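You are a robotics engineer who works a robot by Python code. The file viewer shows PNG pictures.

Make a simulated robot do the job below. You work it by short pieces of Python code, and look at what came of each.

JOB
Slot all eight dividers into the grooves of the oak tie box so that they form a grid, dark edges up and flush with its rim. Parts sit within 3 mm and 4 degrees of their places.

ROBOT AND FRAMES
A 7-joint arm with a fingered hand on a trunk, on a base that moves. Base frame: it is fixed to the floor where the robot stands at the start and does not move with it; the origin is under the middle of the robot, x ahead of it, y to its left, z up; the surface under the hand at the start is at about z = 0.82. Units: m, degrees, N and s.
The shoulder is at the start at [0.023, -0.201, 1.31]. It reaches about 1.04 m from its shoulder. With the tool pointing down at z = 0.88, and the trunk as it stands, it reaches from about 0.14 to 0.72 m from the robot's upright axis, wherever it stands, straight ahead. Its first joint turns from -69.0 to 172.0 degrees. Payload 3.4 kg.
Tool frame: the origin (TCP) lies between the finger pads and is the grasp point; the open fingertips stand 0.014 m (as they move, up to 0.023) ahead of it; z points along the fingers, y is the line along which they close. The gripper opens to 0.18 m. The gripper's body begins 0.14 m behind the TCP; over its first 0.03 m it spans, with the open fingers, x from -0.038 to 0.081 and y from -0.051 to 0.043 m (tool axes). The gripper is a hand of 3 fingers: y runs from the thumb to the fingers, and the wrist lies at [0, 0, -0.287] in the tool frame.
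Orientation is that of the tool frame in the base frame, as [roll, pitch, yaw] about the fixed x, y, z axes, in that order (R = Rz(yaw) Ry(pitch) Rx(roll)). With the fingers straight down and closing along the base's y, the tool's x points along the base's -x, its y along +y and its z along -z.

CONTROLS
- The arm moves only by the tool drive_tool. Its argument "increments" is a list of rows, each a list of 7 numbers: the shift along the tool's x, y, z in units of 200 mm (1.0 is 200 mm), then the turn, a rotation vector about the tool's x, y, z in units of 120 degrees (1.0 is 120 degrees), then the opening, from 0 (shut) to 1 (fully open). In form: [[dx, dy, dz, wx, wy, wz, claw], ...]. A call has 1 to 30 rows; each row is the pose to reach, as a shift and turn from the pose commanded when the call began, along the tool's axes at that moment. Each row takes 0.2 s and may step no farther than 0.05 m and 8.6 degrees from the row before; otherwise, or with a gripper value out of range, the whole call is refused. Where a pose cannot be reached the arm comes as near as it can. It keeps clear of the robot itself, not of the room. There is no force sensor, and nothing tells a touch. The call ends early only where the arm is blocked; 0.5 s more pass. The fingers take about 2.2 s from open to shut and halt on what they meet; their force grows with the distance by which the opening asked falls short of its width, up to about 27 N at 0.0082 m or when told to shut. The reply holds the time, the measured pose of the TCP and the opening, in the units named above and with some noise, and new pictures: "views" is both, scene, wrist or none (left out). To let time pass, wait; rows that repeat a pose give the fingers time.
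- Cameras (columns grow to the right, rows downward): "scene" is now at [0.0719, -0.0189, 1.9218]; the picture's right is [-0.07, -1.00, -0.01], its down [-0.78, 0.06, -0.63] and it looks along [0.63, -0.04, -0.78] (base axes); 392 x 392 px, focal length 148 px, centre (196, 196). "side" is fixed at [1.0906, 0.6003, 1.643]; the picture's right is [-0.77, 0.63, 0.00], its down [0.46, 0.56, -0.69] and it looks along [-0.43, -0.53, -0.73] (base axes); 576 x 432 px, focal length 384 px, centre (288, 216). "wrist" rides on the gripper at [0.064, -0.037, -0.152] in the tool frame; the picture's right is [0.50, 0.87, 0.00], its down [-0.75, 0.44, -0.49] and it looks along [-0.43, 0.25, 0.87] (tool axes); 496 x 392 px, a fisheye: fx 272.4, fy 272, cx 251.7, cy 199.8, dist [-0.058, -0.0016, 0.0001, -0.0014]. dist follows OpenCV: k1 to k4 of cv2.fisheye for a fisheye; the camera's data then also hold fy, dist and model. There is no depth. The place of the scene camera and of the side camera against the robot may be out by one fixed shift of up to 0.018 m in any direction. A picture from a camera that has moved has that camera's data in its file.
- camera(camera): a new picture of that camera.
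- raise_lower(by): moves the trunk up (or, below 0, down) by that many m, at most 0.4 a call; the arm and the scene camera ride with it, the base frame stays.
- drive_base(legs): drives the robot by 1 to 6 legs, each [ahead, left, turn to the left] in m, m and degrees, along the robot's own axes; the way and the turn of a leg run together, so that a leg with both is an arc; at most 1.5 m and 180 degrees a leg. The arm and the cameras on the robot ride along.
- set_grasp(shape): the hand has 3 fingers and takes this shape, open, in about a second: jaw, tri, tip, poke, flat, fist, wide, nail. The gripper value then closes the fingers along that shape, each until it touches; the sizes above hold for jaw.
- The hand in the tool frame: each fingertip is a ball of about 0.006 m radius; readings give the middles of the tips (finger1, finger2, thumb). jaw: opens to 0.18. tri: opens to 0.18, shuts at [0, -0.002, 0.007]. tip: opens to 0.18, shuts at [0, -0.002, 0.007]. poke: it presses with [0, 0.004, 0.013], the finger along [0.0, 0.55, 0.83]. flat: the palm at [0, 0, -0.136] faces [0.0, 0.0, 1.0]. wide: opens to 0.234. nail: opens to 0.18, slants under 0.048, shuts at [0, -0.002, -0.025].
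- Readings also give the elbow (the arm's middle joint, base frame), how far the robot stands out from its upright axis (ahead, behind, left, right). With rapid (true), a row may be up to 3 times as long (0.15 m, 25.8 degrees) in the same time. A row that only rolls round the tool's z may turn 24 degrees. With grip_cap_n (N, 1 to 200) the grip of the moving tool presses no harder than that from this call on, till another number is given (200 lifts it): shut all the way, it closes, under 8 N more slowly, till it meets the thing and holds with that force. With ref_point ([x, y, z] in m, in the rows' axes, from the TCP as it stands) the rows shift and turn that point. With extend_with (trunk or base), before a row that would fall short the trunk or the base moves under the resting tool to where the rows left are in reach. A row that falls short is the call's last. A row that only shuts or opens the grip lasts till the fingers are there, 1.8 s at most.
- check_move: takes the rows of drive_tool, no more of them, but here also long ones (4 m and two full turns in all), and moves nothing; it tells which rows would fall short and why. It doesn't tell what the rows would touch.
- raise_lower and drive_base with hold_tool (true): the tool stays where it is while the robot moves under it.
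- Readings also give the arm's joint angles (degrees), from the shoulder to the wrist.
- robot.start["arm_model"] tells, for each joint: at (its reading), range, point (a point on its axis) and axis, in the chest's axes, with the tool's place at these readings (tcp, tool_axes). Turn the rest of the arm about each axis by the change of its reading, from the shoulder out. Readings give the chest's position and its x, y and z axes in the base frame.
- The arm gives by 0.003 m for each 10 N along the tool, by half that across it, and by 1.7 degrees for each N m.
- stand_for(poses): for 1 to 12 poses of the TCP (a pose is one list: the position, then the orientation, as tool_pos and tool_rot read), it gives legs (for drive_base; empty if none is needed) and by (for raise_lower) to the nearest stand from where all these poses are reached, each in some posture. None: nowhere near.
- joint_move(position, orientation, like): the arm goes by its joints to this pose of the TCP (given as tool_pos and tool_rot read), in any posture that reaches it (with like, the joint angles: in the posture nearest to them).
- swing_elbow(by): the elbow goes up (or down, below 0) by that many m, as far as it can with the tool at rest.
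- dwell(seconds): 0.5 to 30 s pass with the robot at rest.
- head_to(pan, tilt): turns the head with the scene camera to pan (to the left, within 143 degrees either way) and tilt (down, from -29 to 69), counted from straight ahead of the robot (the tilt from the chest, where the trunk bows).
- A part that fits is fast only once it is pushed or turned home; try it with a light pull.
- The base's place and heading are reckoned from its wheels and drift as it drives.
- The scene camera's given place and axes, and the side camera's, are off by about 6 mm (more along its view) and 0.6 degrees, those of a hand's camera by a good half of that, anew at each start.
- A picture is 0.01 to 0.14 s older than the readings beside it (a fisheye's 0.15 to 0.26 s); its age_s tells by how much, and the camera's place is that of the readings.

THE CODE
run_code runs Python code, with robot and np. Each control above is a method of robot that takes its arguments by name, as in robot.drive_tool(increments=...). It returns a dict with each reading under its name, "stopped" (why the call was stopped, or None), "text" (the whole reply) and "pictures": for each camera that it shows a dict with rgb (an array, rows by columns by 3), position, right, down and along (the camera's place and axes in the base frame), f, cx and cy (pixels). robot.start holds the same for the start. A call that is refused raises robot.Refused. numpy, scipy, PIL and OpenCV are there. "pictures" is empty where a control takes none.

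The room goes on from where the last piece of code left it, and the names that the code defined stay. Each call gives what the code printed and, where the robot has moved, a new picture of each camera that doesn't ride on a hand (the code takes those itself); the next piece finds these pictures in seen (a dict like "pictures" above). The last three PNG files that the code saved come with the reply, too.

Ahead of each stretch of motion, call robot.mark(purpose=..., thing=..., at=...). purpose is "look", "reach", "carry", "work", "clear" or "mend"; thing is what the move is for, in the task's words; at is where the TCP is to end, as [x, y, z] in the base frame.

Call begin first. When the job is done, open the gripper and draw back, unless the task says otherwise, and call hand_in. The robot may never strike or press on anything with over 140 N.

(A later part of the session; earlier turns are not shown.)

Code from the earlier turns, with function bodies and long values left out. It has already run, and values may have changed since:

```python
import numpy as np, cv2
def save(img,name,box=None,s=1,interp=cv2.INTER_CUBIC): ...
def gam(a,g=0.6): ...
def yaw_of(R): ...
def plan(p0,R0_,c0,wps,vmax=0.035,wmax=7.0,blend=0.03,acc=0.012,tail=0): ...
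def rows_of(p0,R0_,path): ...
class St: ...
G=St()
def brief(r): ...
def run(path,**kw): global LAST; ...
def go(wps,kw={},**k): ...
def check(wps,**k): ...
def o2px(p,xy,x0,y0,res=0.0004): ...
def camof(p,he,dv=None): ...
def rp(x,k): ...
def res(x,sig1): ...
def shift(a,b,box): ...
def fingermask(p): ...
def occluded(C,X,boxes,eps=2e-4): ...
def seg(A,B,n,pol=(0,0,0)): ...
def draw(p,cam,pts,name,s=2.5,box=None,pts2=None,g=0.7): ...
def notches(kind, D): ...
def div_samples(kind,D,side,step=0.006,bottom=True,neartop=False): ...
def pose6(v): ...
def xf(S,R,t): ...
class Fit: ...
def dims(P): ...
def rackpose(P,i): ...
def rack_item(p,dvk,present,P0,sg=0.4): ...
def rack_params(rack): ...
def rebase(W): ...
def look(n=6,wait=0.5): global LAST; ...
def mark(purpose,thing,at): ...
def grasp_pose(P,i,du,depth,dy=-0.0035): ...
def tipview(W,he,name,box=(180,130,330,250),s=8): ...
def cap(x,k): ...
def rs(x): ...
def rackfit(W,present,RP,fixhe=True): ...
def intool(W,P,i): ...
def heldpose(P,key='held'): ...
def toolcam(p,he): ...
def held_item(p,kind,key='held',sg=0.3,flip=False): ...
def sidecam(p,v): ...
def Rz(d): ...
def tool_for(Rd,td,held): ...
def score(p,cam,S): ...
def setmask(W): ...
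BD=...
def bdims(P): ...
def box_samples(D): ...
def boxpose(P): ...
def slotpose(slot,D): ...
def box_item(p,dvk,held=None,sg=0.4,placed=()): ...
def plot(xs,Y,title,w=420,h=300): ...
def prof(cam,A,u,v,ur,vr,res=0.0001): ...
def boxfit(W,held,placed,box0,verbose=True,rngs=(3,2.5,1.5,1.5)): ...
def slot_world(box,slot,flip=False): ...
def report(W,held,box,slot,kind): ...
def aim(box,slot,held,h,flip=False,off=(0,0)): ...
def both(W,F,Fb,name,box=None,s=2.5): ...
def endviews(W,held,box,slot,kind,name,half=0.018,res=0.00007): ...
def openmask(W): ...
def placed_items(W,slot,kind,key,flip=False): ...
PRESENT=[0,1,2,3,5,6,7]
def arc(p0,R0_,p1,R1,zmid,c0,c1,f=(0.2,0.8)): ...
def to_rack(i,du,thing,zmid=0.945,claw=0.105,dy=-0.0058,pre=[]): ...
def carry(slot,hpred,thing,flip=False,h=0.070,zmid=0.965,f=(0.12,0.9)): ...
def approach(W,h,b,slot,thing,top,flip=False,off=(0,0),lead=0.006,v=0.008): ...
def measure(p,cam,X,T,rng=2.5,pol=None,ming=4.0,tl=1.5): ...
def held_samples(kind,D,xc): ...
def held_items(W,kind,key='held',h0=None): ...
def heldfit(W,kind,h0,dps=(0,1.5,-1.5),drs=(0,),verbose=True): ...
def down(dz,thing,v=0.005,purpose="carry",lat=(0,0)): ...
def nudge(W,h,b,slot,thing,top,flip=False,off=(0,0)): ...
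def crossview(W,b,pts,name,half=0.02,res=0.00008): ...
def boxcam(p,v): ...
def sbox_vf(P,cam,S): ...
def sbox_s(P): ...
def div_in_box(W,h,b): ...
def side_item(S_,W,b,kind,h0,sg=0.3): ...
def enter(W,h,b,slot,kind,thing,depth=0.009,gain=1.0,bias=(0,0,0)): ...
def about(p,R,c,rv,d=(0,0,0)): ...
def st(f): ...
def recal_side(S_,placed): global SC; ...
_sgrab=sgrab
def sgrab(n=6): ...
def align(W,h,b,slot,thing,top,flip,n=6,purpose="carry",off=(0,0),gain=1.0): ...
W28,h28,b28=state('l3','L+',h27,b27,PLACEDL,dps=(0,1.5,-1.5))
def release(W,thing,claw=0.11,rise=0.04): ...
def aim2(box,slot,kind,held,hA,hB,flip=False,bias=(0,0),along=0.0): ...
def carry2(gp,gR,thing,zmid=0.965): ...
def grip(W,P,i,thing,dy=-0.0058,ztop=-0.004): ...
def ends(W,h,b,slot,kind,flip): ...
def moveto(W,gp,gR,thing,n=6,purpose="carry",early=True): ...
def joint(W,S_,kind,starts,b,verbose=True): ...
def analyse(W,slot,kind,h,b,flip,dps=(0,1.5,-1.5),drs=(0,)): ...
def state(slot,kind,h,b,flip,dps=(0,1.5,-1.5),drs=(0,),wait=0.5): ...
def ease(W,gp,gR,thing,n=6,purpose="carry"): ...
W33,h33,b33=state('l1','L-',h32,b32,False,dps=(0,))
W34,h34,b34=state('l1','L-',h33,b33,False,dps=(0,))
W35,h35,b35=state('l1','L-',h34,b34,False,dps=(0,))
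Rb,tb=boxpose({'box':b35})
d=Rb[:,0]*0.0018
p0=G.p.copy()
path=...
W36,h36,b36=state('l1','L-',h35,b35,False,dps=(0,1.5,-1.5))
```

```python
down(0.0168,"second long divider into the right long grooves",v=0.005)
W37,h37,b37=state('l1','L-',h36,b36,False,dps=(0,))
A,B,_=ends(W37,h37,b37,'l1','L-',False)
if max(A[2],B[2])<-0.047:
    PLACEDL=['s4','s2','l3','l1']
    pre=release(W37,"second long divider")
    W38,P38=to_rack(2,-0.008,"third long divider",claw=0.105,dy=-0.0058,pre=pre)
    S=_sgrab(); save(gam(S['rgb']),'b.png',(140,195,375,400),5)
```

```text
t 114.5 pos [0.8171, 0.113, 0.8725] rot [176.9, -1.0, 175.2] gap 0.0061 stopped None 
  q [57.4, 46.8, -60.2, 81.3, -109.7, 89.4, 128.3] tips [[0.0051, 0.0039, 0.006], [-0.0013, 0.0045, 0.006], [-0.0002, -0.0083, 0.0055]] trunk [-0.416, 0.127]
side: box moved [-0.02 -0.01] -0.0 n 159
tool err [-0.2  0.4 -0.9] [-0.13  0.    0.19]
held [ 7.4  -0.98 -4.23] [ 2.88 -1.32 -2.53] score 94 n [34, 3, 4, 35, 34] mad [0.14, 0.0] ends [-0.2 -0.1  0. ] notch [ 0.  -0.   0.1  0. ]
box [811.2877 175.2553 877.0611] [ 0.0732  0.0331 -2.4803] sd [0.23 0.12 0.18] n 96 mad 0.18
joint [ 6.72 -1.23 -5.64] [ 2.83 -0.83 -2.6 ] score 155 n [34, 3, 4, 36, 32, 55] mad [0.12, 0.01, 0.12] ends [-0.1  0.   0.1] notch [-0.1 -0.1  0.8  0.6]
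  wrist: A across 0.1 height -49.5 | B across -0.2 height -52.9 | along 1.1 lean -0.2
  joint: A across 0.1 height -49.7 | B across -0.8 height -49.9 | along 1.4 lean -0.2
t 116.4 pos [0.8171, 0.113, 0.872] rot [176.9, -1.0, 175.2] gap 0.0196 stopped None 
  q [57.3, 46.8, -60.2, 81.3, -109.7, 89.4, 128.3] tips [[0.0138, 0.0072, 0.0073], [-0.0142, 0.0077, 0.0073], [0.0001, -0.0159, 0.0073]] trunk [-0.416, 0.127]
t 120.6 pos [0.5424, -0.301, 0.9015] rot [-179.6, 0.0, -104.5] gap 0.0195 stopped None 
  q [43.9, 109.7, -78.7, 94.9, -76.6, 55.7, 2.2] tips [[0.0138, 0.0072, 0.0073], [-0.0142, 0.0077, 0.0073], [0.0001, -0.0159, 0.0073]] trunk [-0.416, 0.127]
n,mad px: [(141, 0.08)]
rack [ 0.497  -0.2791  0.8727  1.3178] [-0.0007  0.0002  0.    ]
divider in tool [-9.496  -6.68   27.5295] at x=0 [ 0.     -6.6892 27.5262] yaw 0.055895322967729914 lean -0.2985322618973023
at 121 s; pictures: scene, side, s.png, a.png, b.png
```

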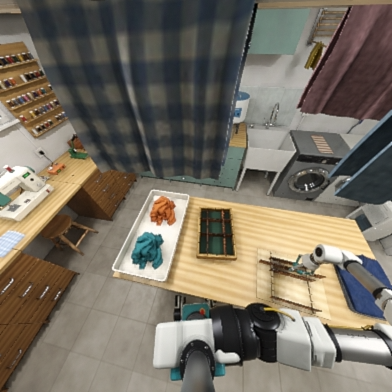

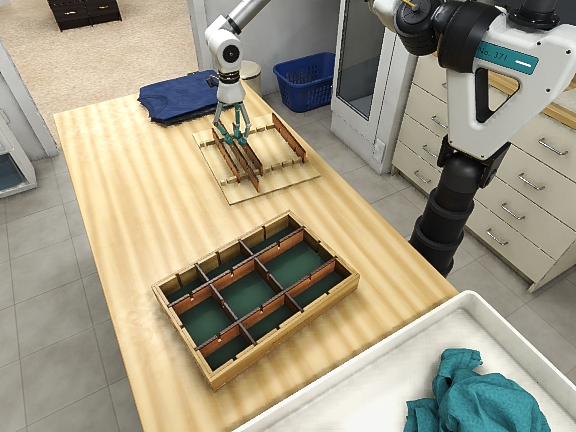

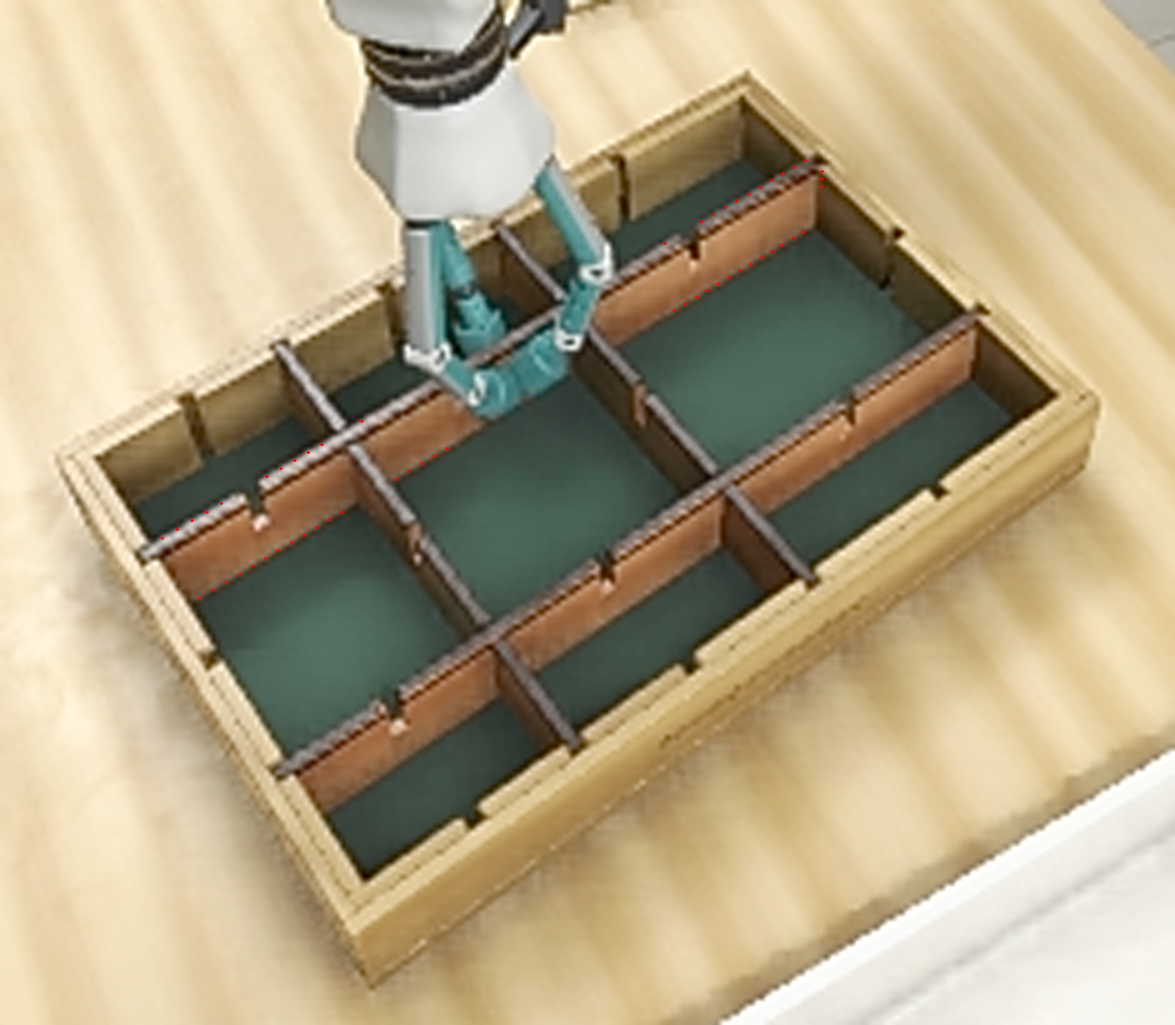

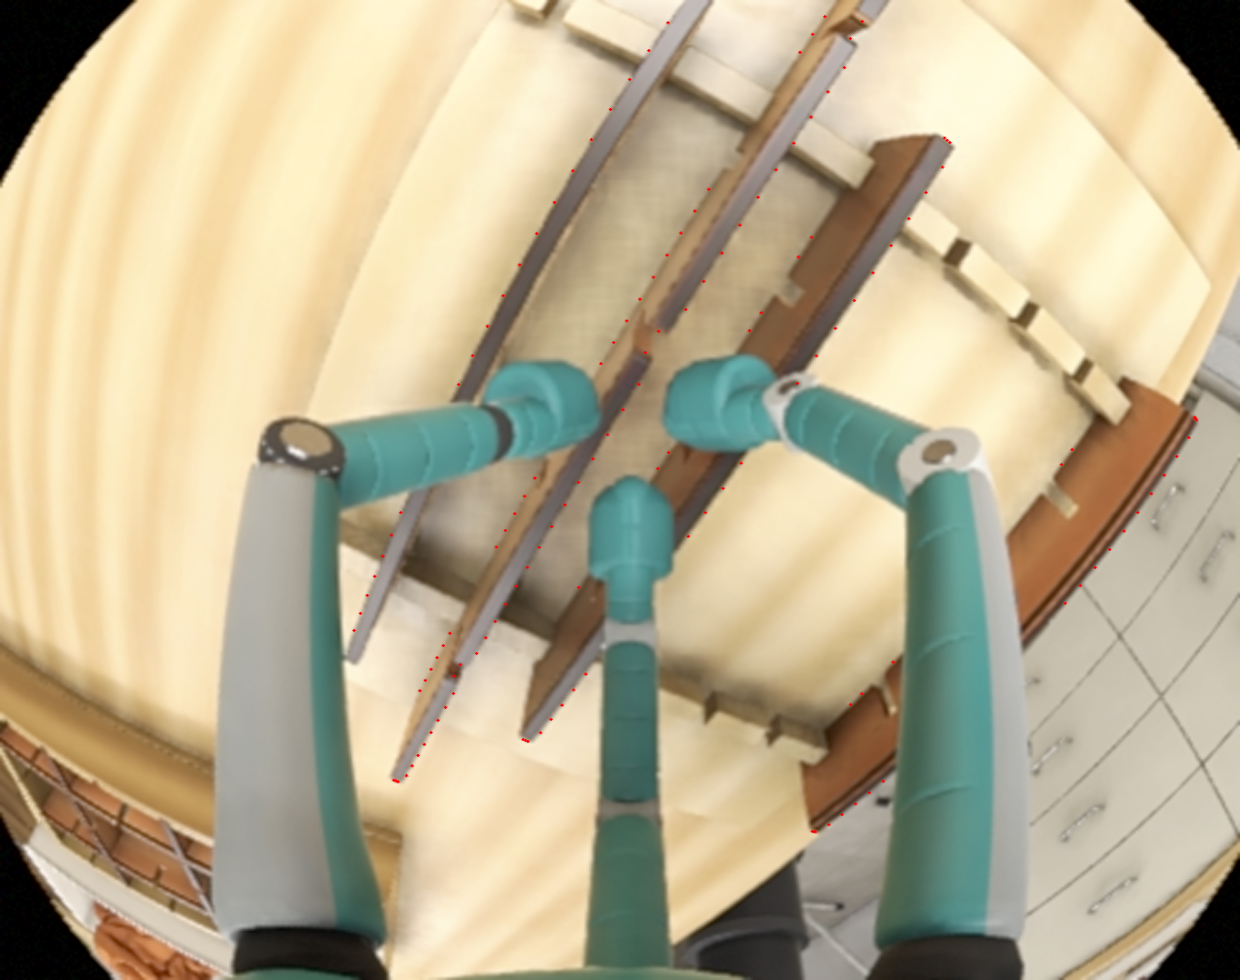

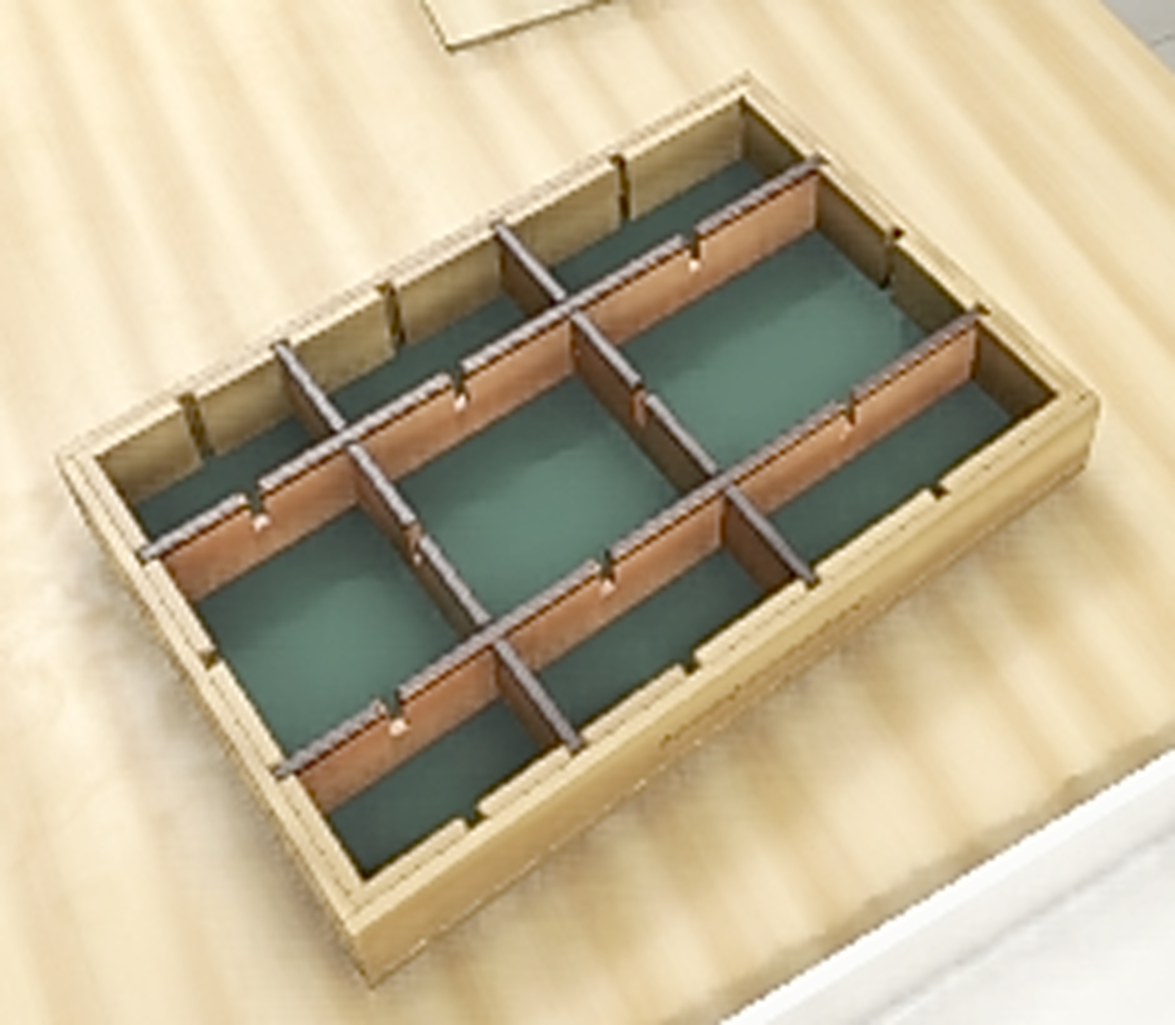

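```python
BOX358=b28.copy()
ok=grip(W38,P38,2,"third long divider",dy=-0.0058); print(ok)
if ok:
    PRESENT.remove(2); hp=np.array([-0.0095,-0.001,-0.0052,np.radians(3.3),np.radians(1.1),np.radians(0.3)])
    gp,gR=aim2(BOX358,'l2','L+',hp,0.017,0.027,flip=True)
    carry2(gp,gR,"third long divider to the middle long grooves")
    W39,h39,b39=state('l2','L+',hp,BOX358,True,drs=(0,-2,2))
```

```text
t 123.6 pos [0.5443, -0.2999, 0.8695] rot [-179.7, 0.0, -104.5] gap 0.0064 stopped None 
  q [42.7, 106.8, -80.8, 93.0, -77.1, 52.3, 2.4] tips [[0.0042, 0.0024, 0.0076], [-0.0033, 0.0022, 0.007], [-0.0002, -0.011, 0.0076]] trunk [-0.416, 0.127]
True
t 129.0 pos [0.8196, 0.1708, 0.9427] rot [176.6, -0.6, -2.1] gap 0.0076 stopped None 
  q [66.5, 39.2, -63.3, 84.5, -112.9, 100.6, -44.1] tips [[0.0027, 0.0033, 0.0062], [-0.0036, 0.0023, 0.0063], [-0.0003, -0.0088, 0.0046]] trunk [-0.416, 0.127]
side: box moved [0.01 0.01] -0.0 n 146
tool err [ 1.9 -1.6 -2.2] [ 0.23 -0.29  0.14]
held [-9.17 -2.01 -6.77] [4.39 1.92 1.19] score 106 n [43, 3, 5, 31, 41] mad [0.06, 0.0] ends [-0.1 -0.1 -0. ] notch [-0.   0.1 -0.1 -0.   0.5]
box [812.7345 172.0593 874.9347] [-0.1521 -0.134  -2.2676] sd [0.18 0.14 0.11] n 135 mad 0.12
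joint [-8.85 -1.39 -4.16] [4.66 1.12 1.35] score 188 n [44, 3, 5, 31, 42, 75] mad [0.1, 0.04, 0.16] ends [-0.1 -0.1 -0.1] notch [-0.1 -0.2  0.2  0.1 -0.7]
  wrist: A across -4.0 height 13.7 | B across 1.1 height 31.6 | along -1.4 lean 1.2
  joint: A across -4.2 height 13.8 | B across 2.3 height 26.4 | along -1.1 lean 1.5
at 129 s; pictures: scene, side, a.png, s.png
```

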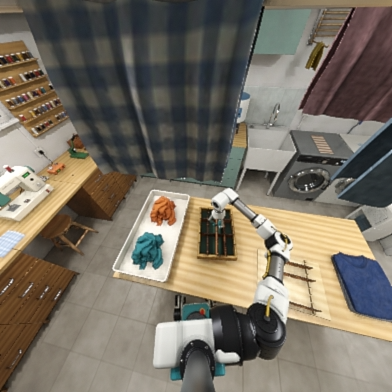

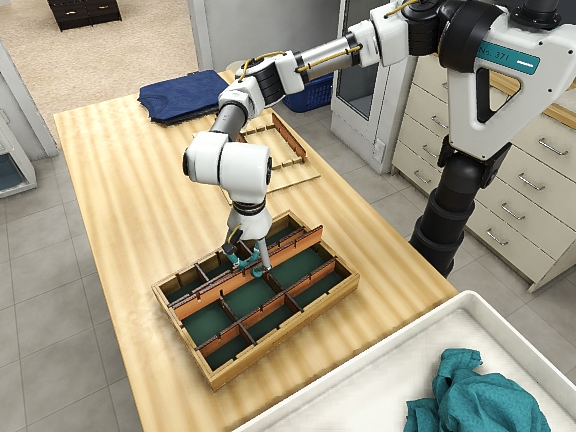

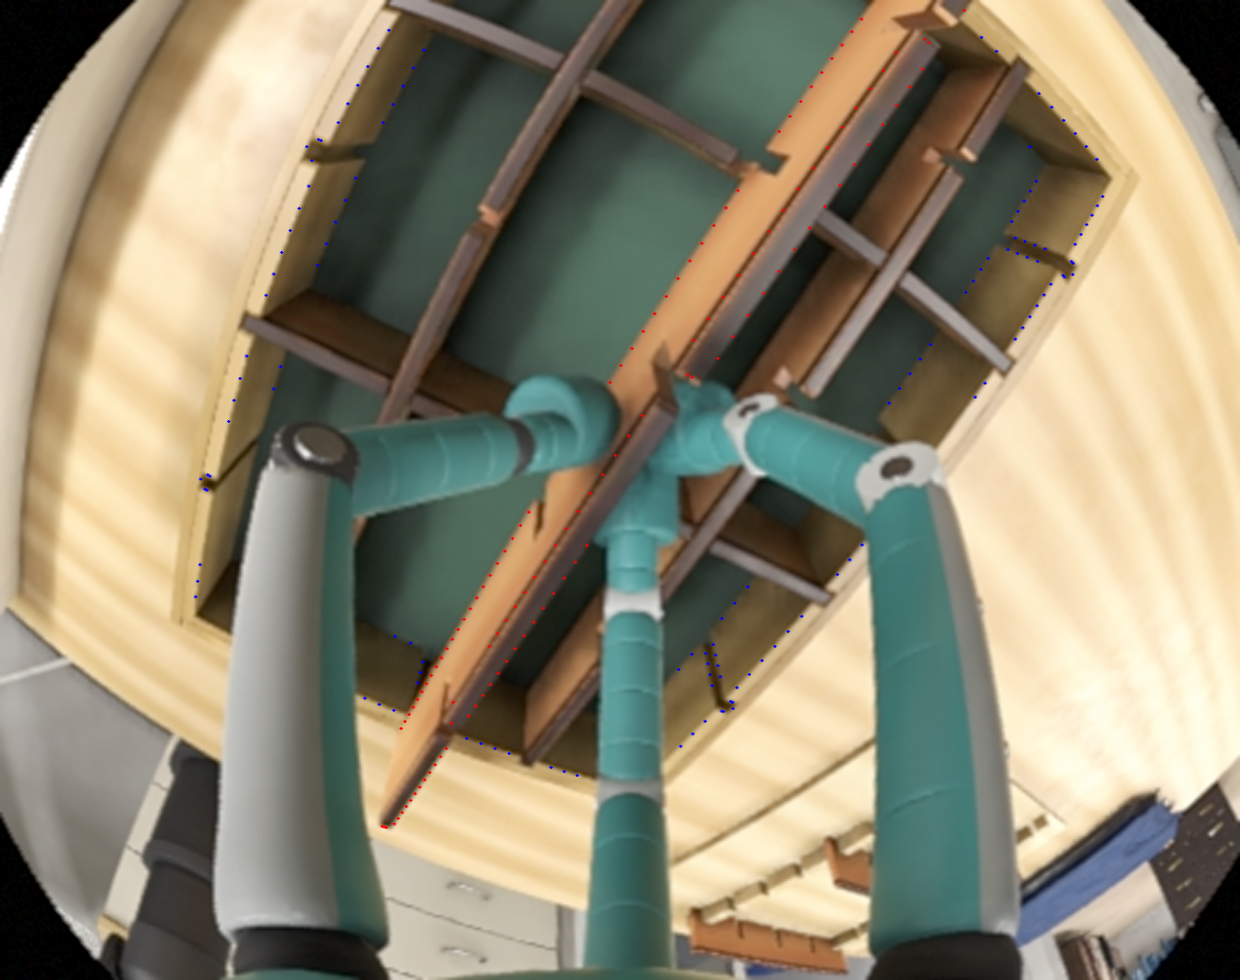

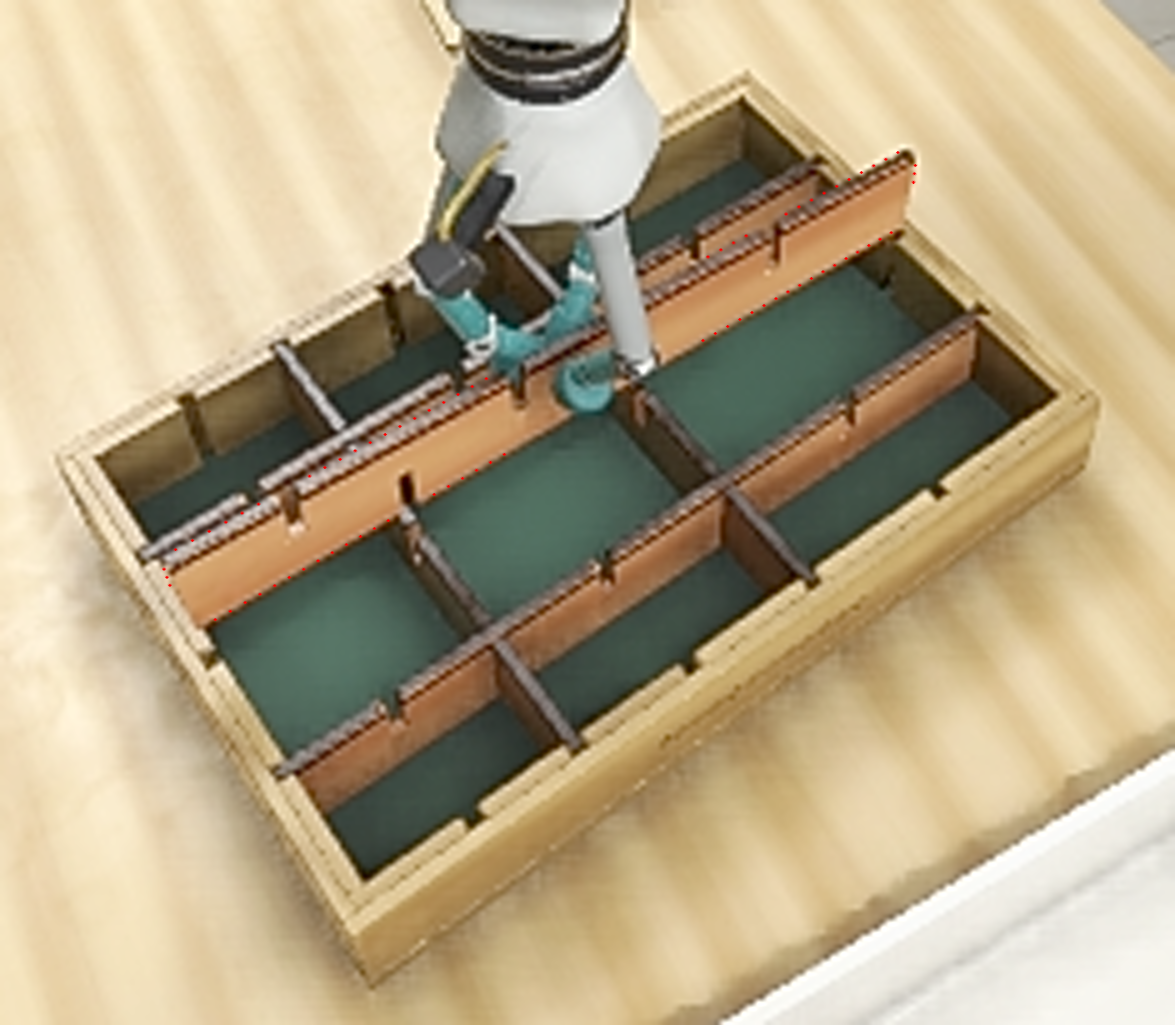

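```python
hm=(W39['h1']+h39)/2
moveto(W39,*aim2(b39,'l2','L+',hm,0.003,0.013,flip=True,bias=(-0.0002,0.0003)),"third long divider to the middle long grooves",n=7)
W40,h40,b40=state('l2','L+',hm,b39,True,dps=(0,)); endviews(W40,h40,b40,'l2','L+','b.png')
print(ends(W40,hm,b40,'l2','L+',True))
```

```text
delta [ -0.6  -0.1 -13.4] [-1.32  0.83  0.73]
t 131.2 pos [0.8184, 0.1704, 0.9288] rot [175.0, 0.0, -1.6] gap 0.0076 stopped None 
  q [66.1, 38.2, -64.5, 83.4, -114.0, 100.6, -44.5] tips [[0.0027, 0.0033, 0.0062], [-0.0036, 0.0023, 0.0063], [-0.0003, -0.0088, 0.0046]] trunk [-0.416, 0.127]
side: box moved [-0.  0.] -0.0 n 143
tool err [-0.4 -1.7 -1.6] [ 0.03 -0.37 -0.21]
held [-9.14 -2.01 -6.82] [4.41 1.88 1.21] score 112 n [43, 3, 6, 35, 41] mad [0.07, 0.0] ends [-0.1 -0.1  0. ] notch [-0.   0.1 -0.1  0.   0.5 -0. ]
box [811.3065 172.2059 875.5839] [-0.1808 -0.2239 -2.3451] sd [0.15 0.13 0.11] n 138 mad 0.13
joint [-8.49 -1.61 -5.16] [4.57 1.26 1.32] score 187 n [44, 3, 6, 35, 41, 75] mad [0.07, 0.01, 0.14] ends [-0.   0.1  0.1] notch [ 1.   1.1 -0.1 -0.  -0.4 -1. ]
  wrist: A across -0.8 height 3.0 | B across 1.0 height 15.5 | along 0.5 lean -0.3
  joint: A across -1.0 height 3.5 | B across 1.9 height 11.7 | along 0.4 lean -0.1
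(array([ 0.1967, -0.0008,  0.0029]), array([-0.1952,  0.0016,  0.0129]), np.float64(-0.18485335880082043))
at 132 s; pictures: scene, side, a.png, s.png, b.png
```

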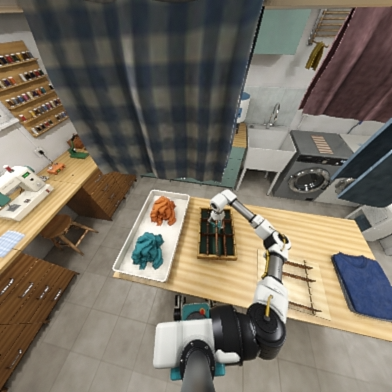

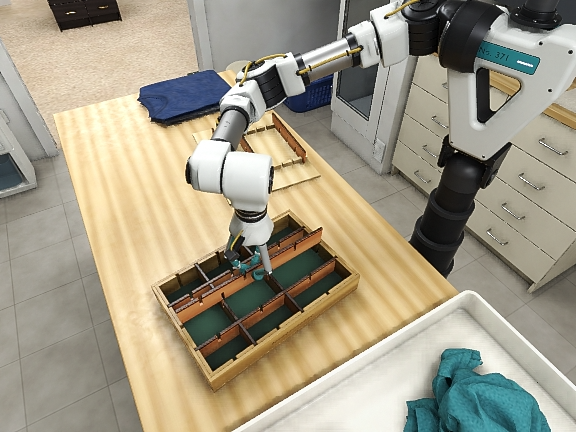

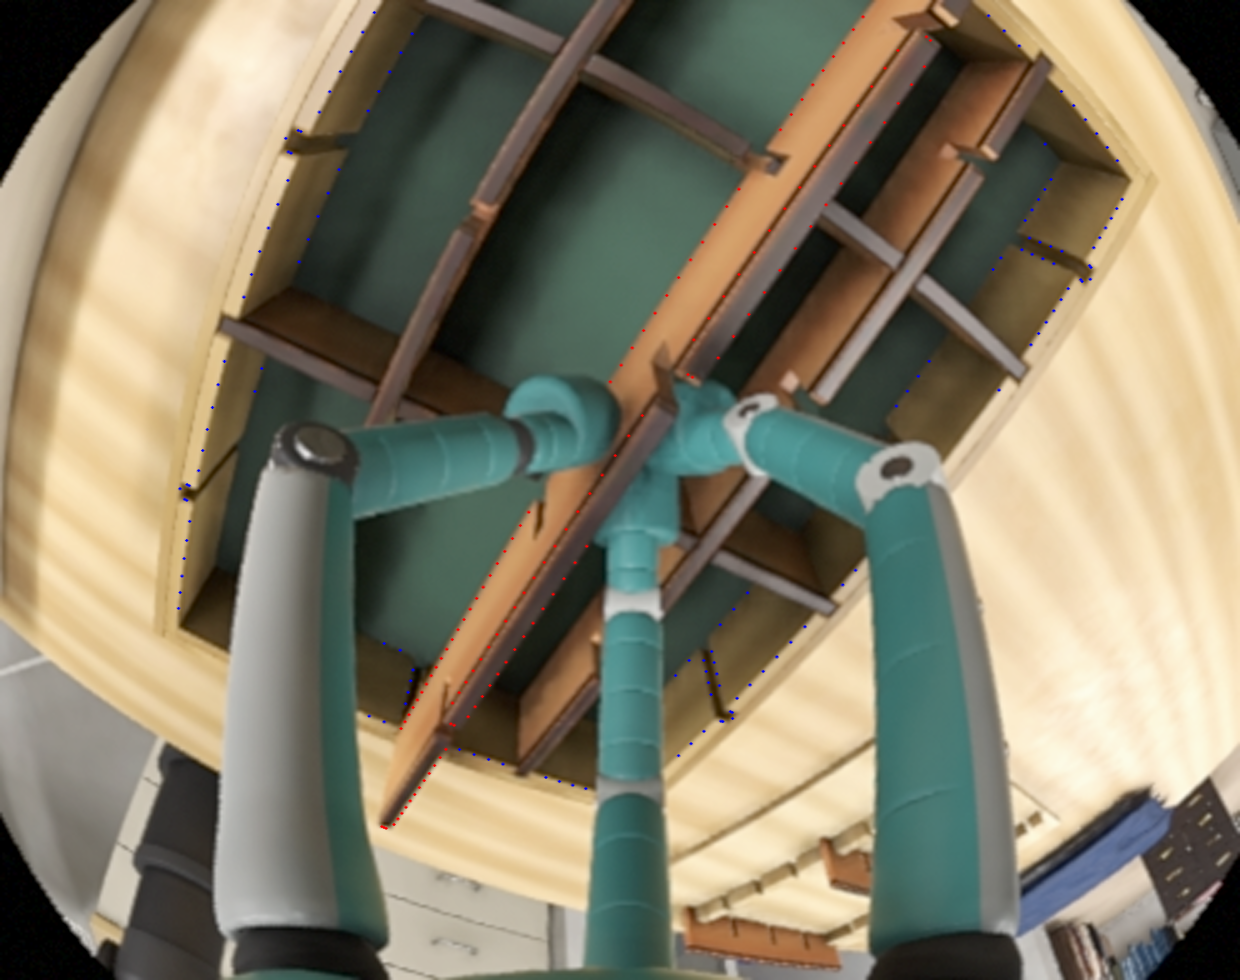

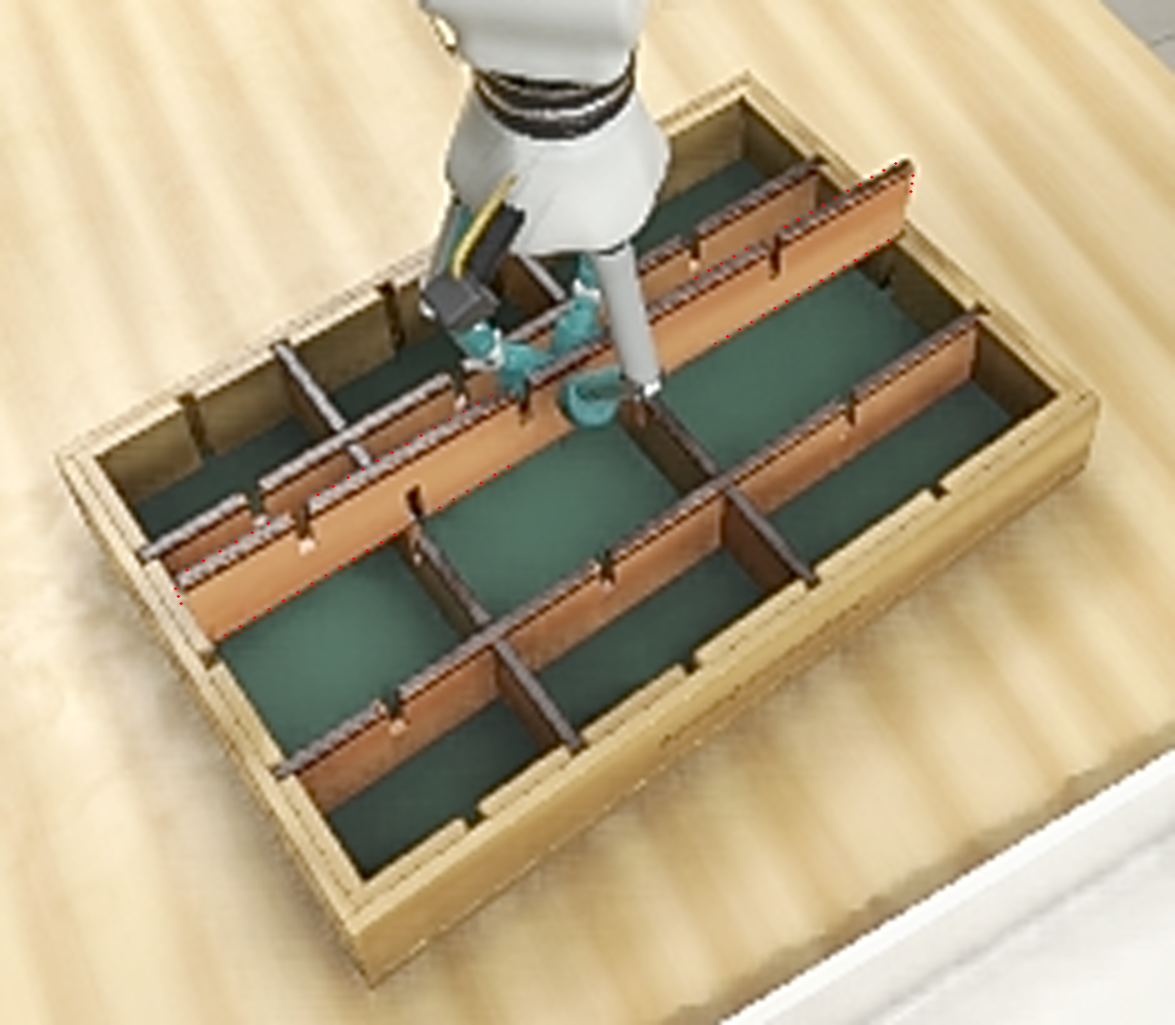

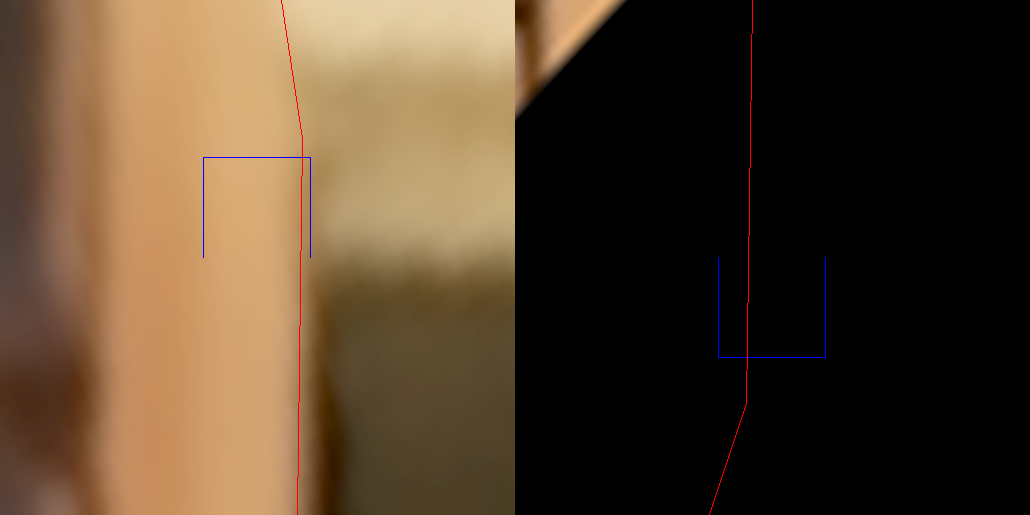

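```python
hm=(W40['h1']+h40)/2
ease(W40,*aim2(b40,'l2','L+',hm,-0.0055,0.005,flip=True,bias=(-0.0002,0.0004),along=0.0002),"third long divider into the middle long grooves")
W41,h41,b41=state('l2','L+',hm,b40,True,dps=(0,-1.5))
print(ends(W41,hm,b41,'l2','L+',True))
```

```text
delta [ 0.3  0.  -8.7] [ 0.21 -0.03  0.26]
t 133.2 pos [0.8183, 0.1719, 0.9211] rot [175.2, 0.1, -1.0] gap 0.0076 stopped None 
  q [65.6, 38.1, -64.8, 83.0, -114.3, 99.7, -45.3] tips [[0.0027, 0.0033, 0.0062], [-0.0036, 0.0023, 0.0063], [-0.0003, -0.0088, 0.0046]] trunk [-0.416, 0.127]
side: box moved [0.   0.01] 0.0 n 145
tool err [ 1.1  0.2 -1.1] [-0.13 -0.32  0.02]
held [-8.23 -1.76 -5.9 ] [4.54 1.33 1.42] score 115 n [44, 3, 6, 35, 41] mad [0.07, 0.01] ends [-0.   0.   0.1] notch [-0.1  0.1  0.   0.   0.  -0.2]
box [812.6367 174.2343 875.8703] [-0.188  -0.2437 -2.3791] sd [0.17 0.14 0.1 ] n 136 mad 0.13
joint [-9.59 -1.58 -4.83] [4.59 1.28 1.42] score 188 n [43, 3, 6, 35, 42, 73] mad [0.08, 0.04, 0.13] ends [-0.1 -0.1 -0. ] notch [ 0.3  0.1 -0.3 -0.4  0.2 -0. ]
  wrist: A across 0.5 height -4.4 | B across 0.4 height 4.1 | along -0.3 lean -0.1
  joint: A across 0.7 height -5.3 | B across 0.6 height 2.9 | along 1.1 lean -0.1
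(array([ 0.196 ,  0.001 , -0.0051]), array([-0.1958, -0.0002,  0.005 ]), np.float64(-0.1525980169836217))
at 134 s; pictures: scene, side, a.png, s.png
```

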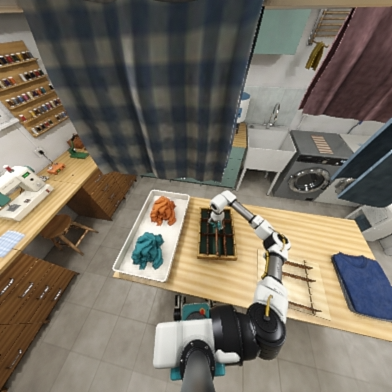

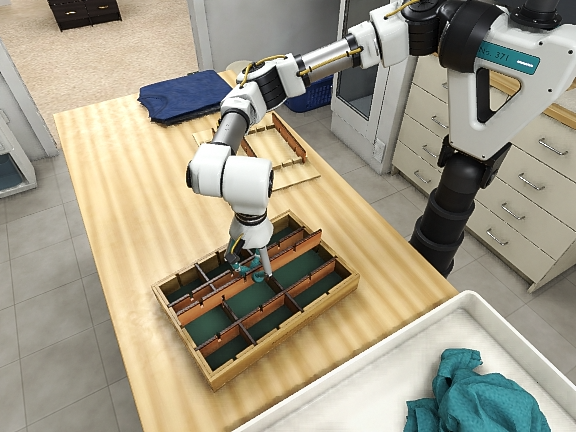

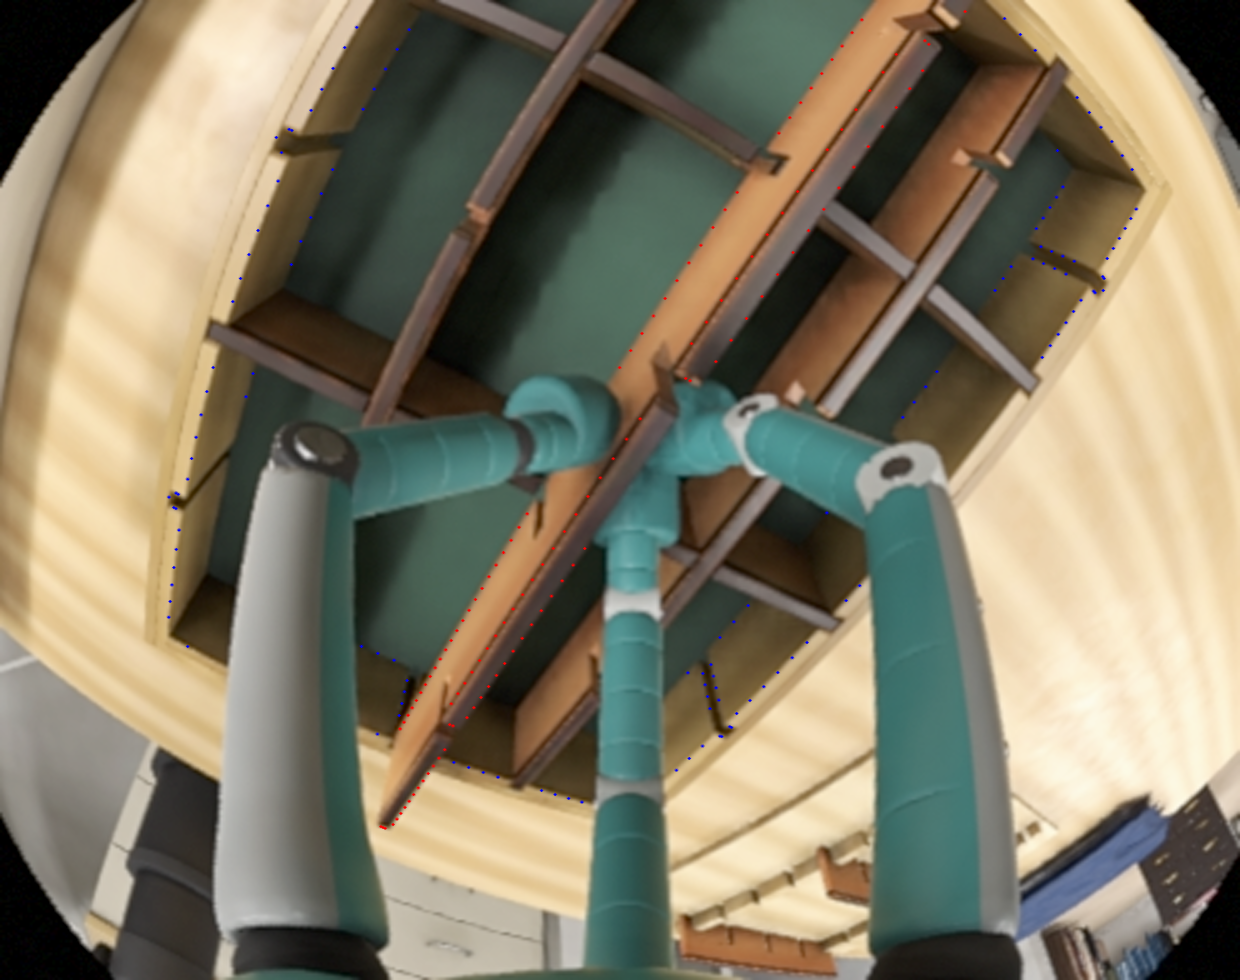

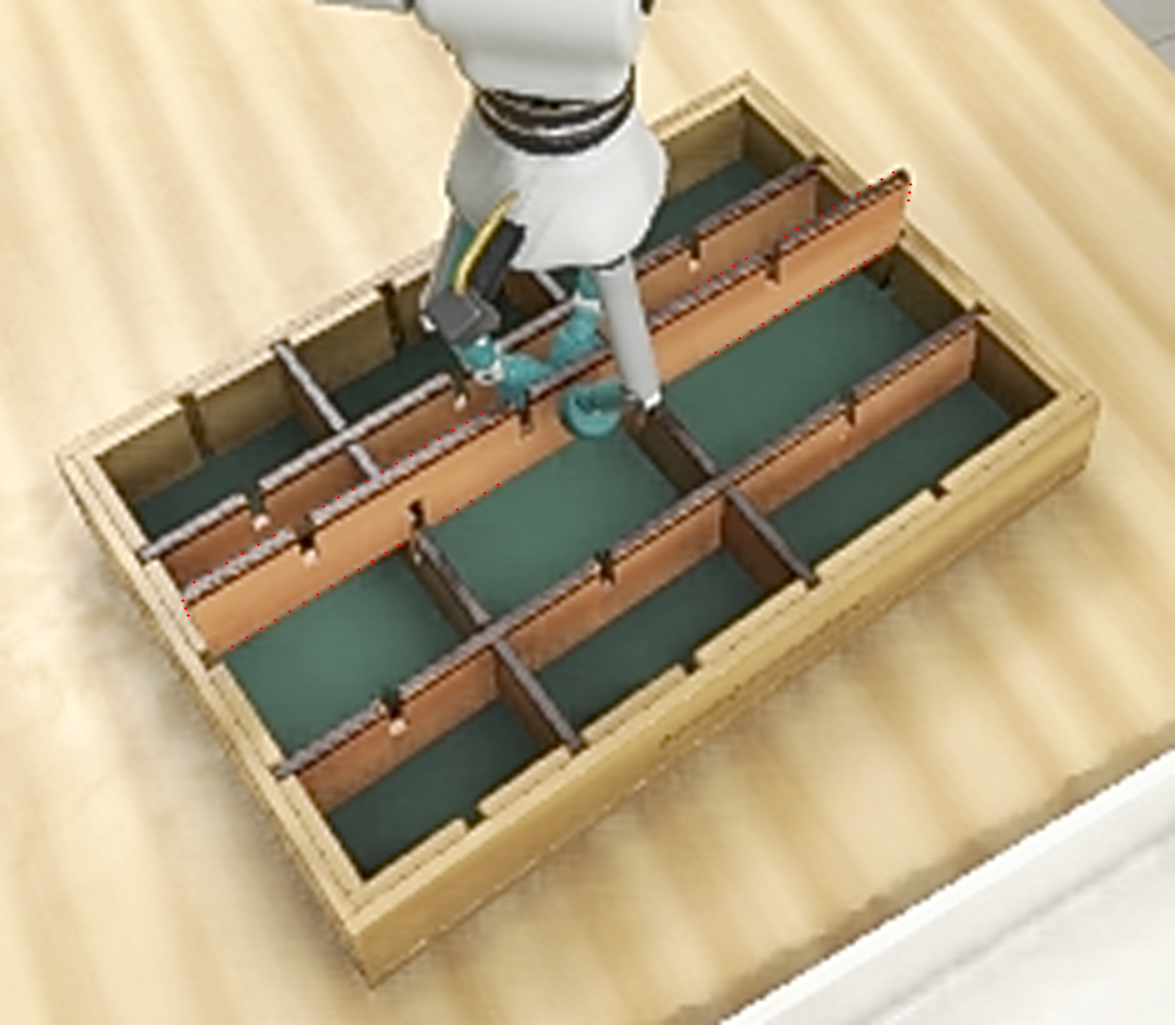

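```python
down(0.010,"third long divider into the middle long grooves",v=0.003)
W42,h42,b42=state('l2','L+',(W41['h1']+h41)/2,b41,True,dps=(0,1.5,3))
```

```text
t 134.8 pos [0.8187, 0.1715, 0.9111] rot [175.2, 0.1, -1.0] gap 0.0076 stopped None 
  q [65.0, 38.0, -65.1, 82.4, -114.8, 98.7, -45.5] tips [[0.0027, 0.0033, 0.0062], [-0.0036, 0.0023, 0.0063], [-0.0003, -0.0088, 0.0046]] trunk [-0.416, 0.127]
side: box moved [-0.01 -0.02] 0.0 n 145
tool err [ 1.4  0.  -1.4] [-0.17 -0.29  0.07]
held [-9.21 -2.01 -6.81] [4.42 1.89 1.28] score 107 n [43, 3, 5, 35, 41] mad [0.06, 0.0] ends [-0.2 -0.1  0. ] notch [-0.1  0.1 -0.  -0.1  0.7]
box [811.811  173.9514 875.5852] [-0.2782 -0.2445 -2.3014] sd [0.12 0.13 0.09] n 139 mad 0.15
joint [-8.92 -1.41 -4.09] [4.59 1.07 1.45] score 191 n [44, 3, 5, 35, 42, 75] mad [0.16, 0.17, 0.21] ends [-0.2 -0.1  0. ] notch [ 0.1 -0.1  0.1  0.1 -0.6]
  wrist: A across 0.6 height -15.3 | B across -0.6 height -3.2 | along -0.8 lean -0.2
  joint: A across 0.5 height -15.2 | B across 0.9 height -8.6 | along -0.4 lean -0.0
at 135 s; pictures: scene, side, a.png, s.png
```

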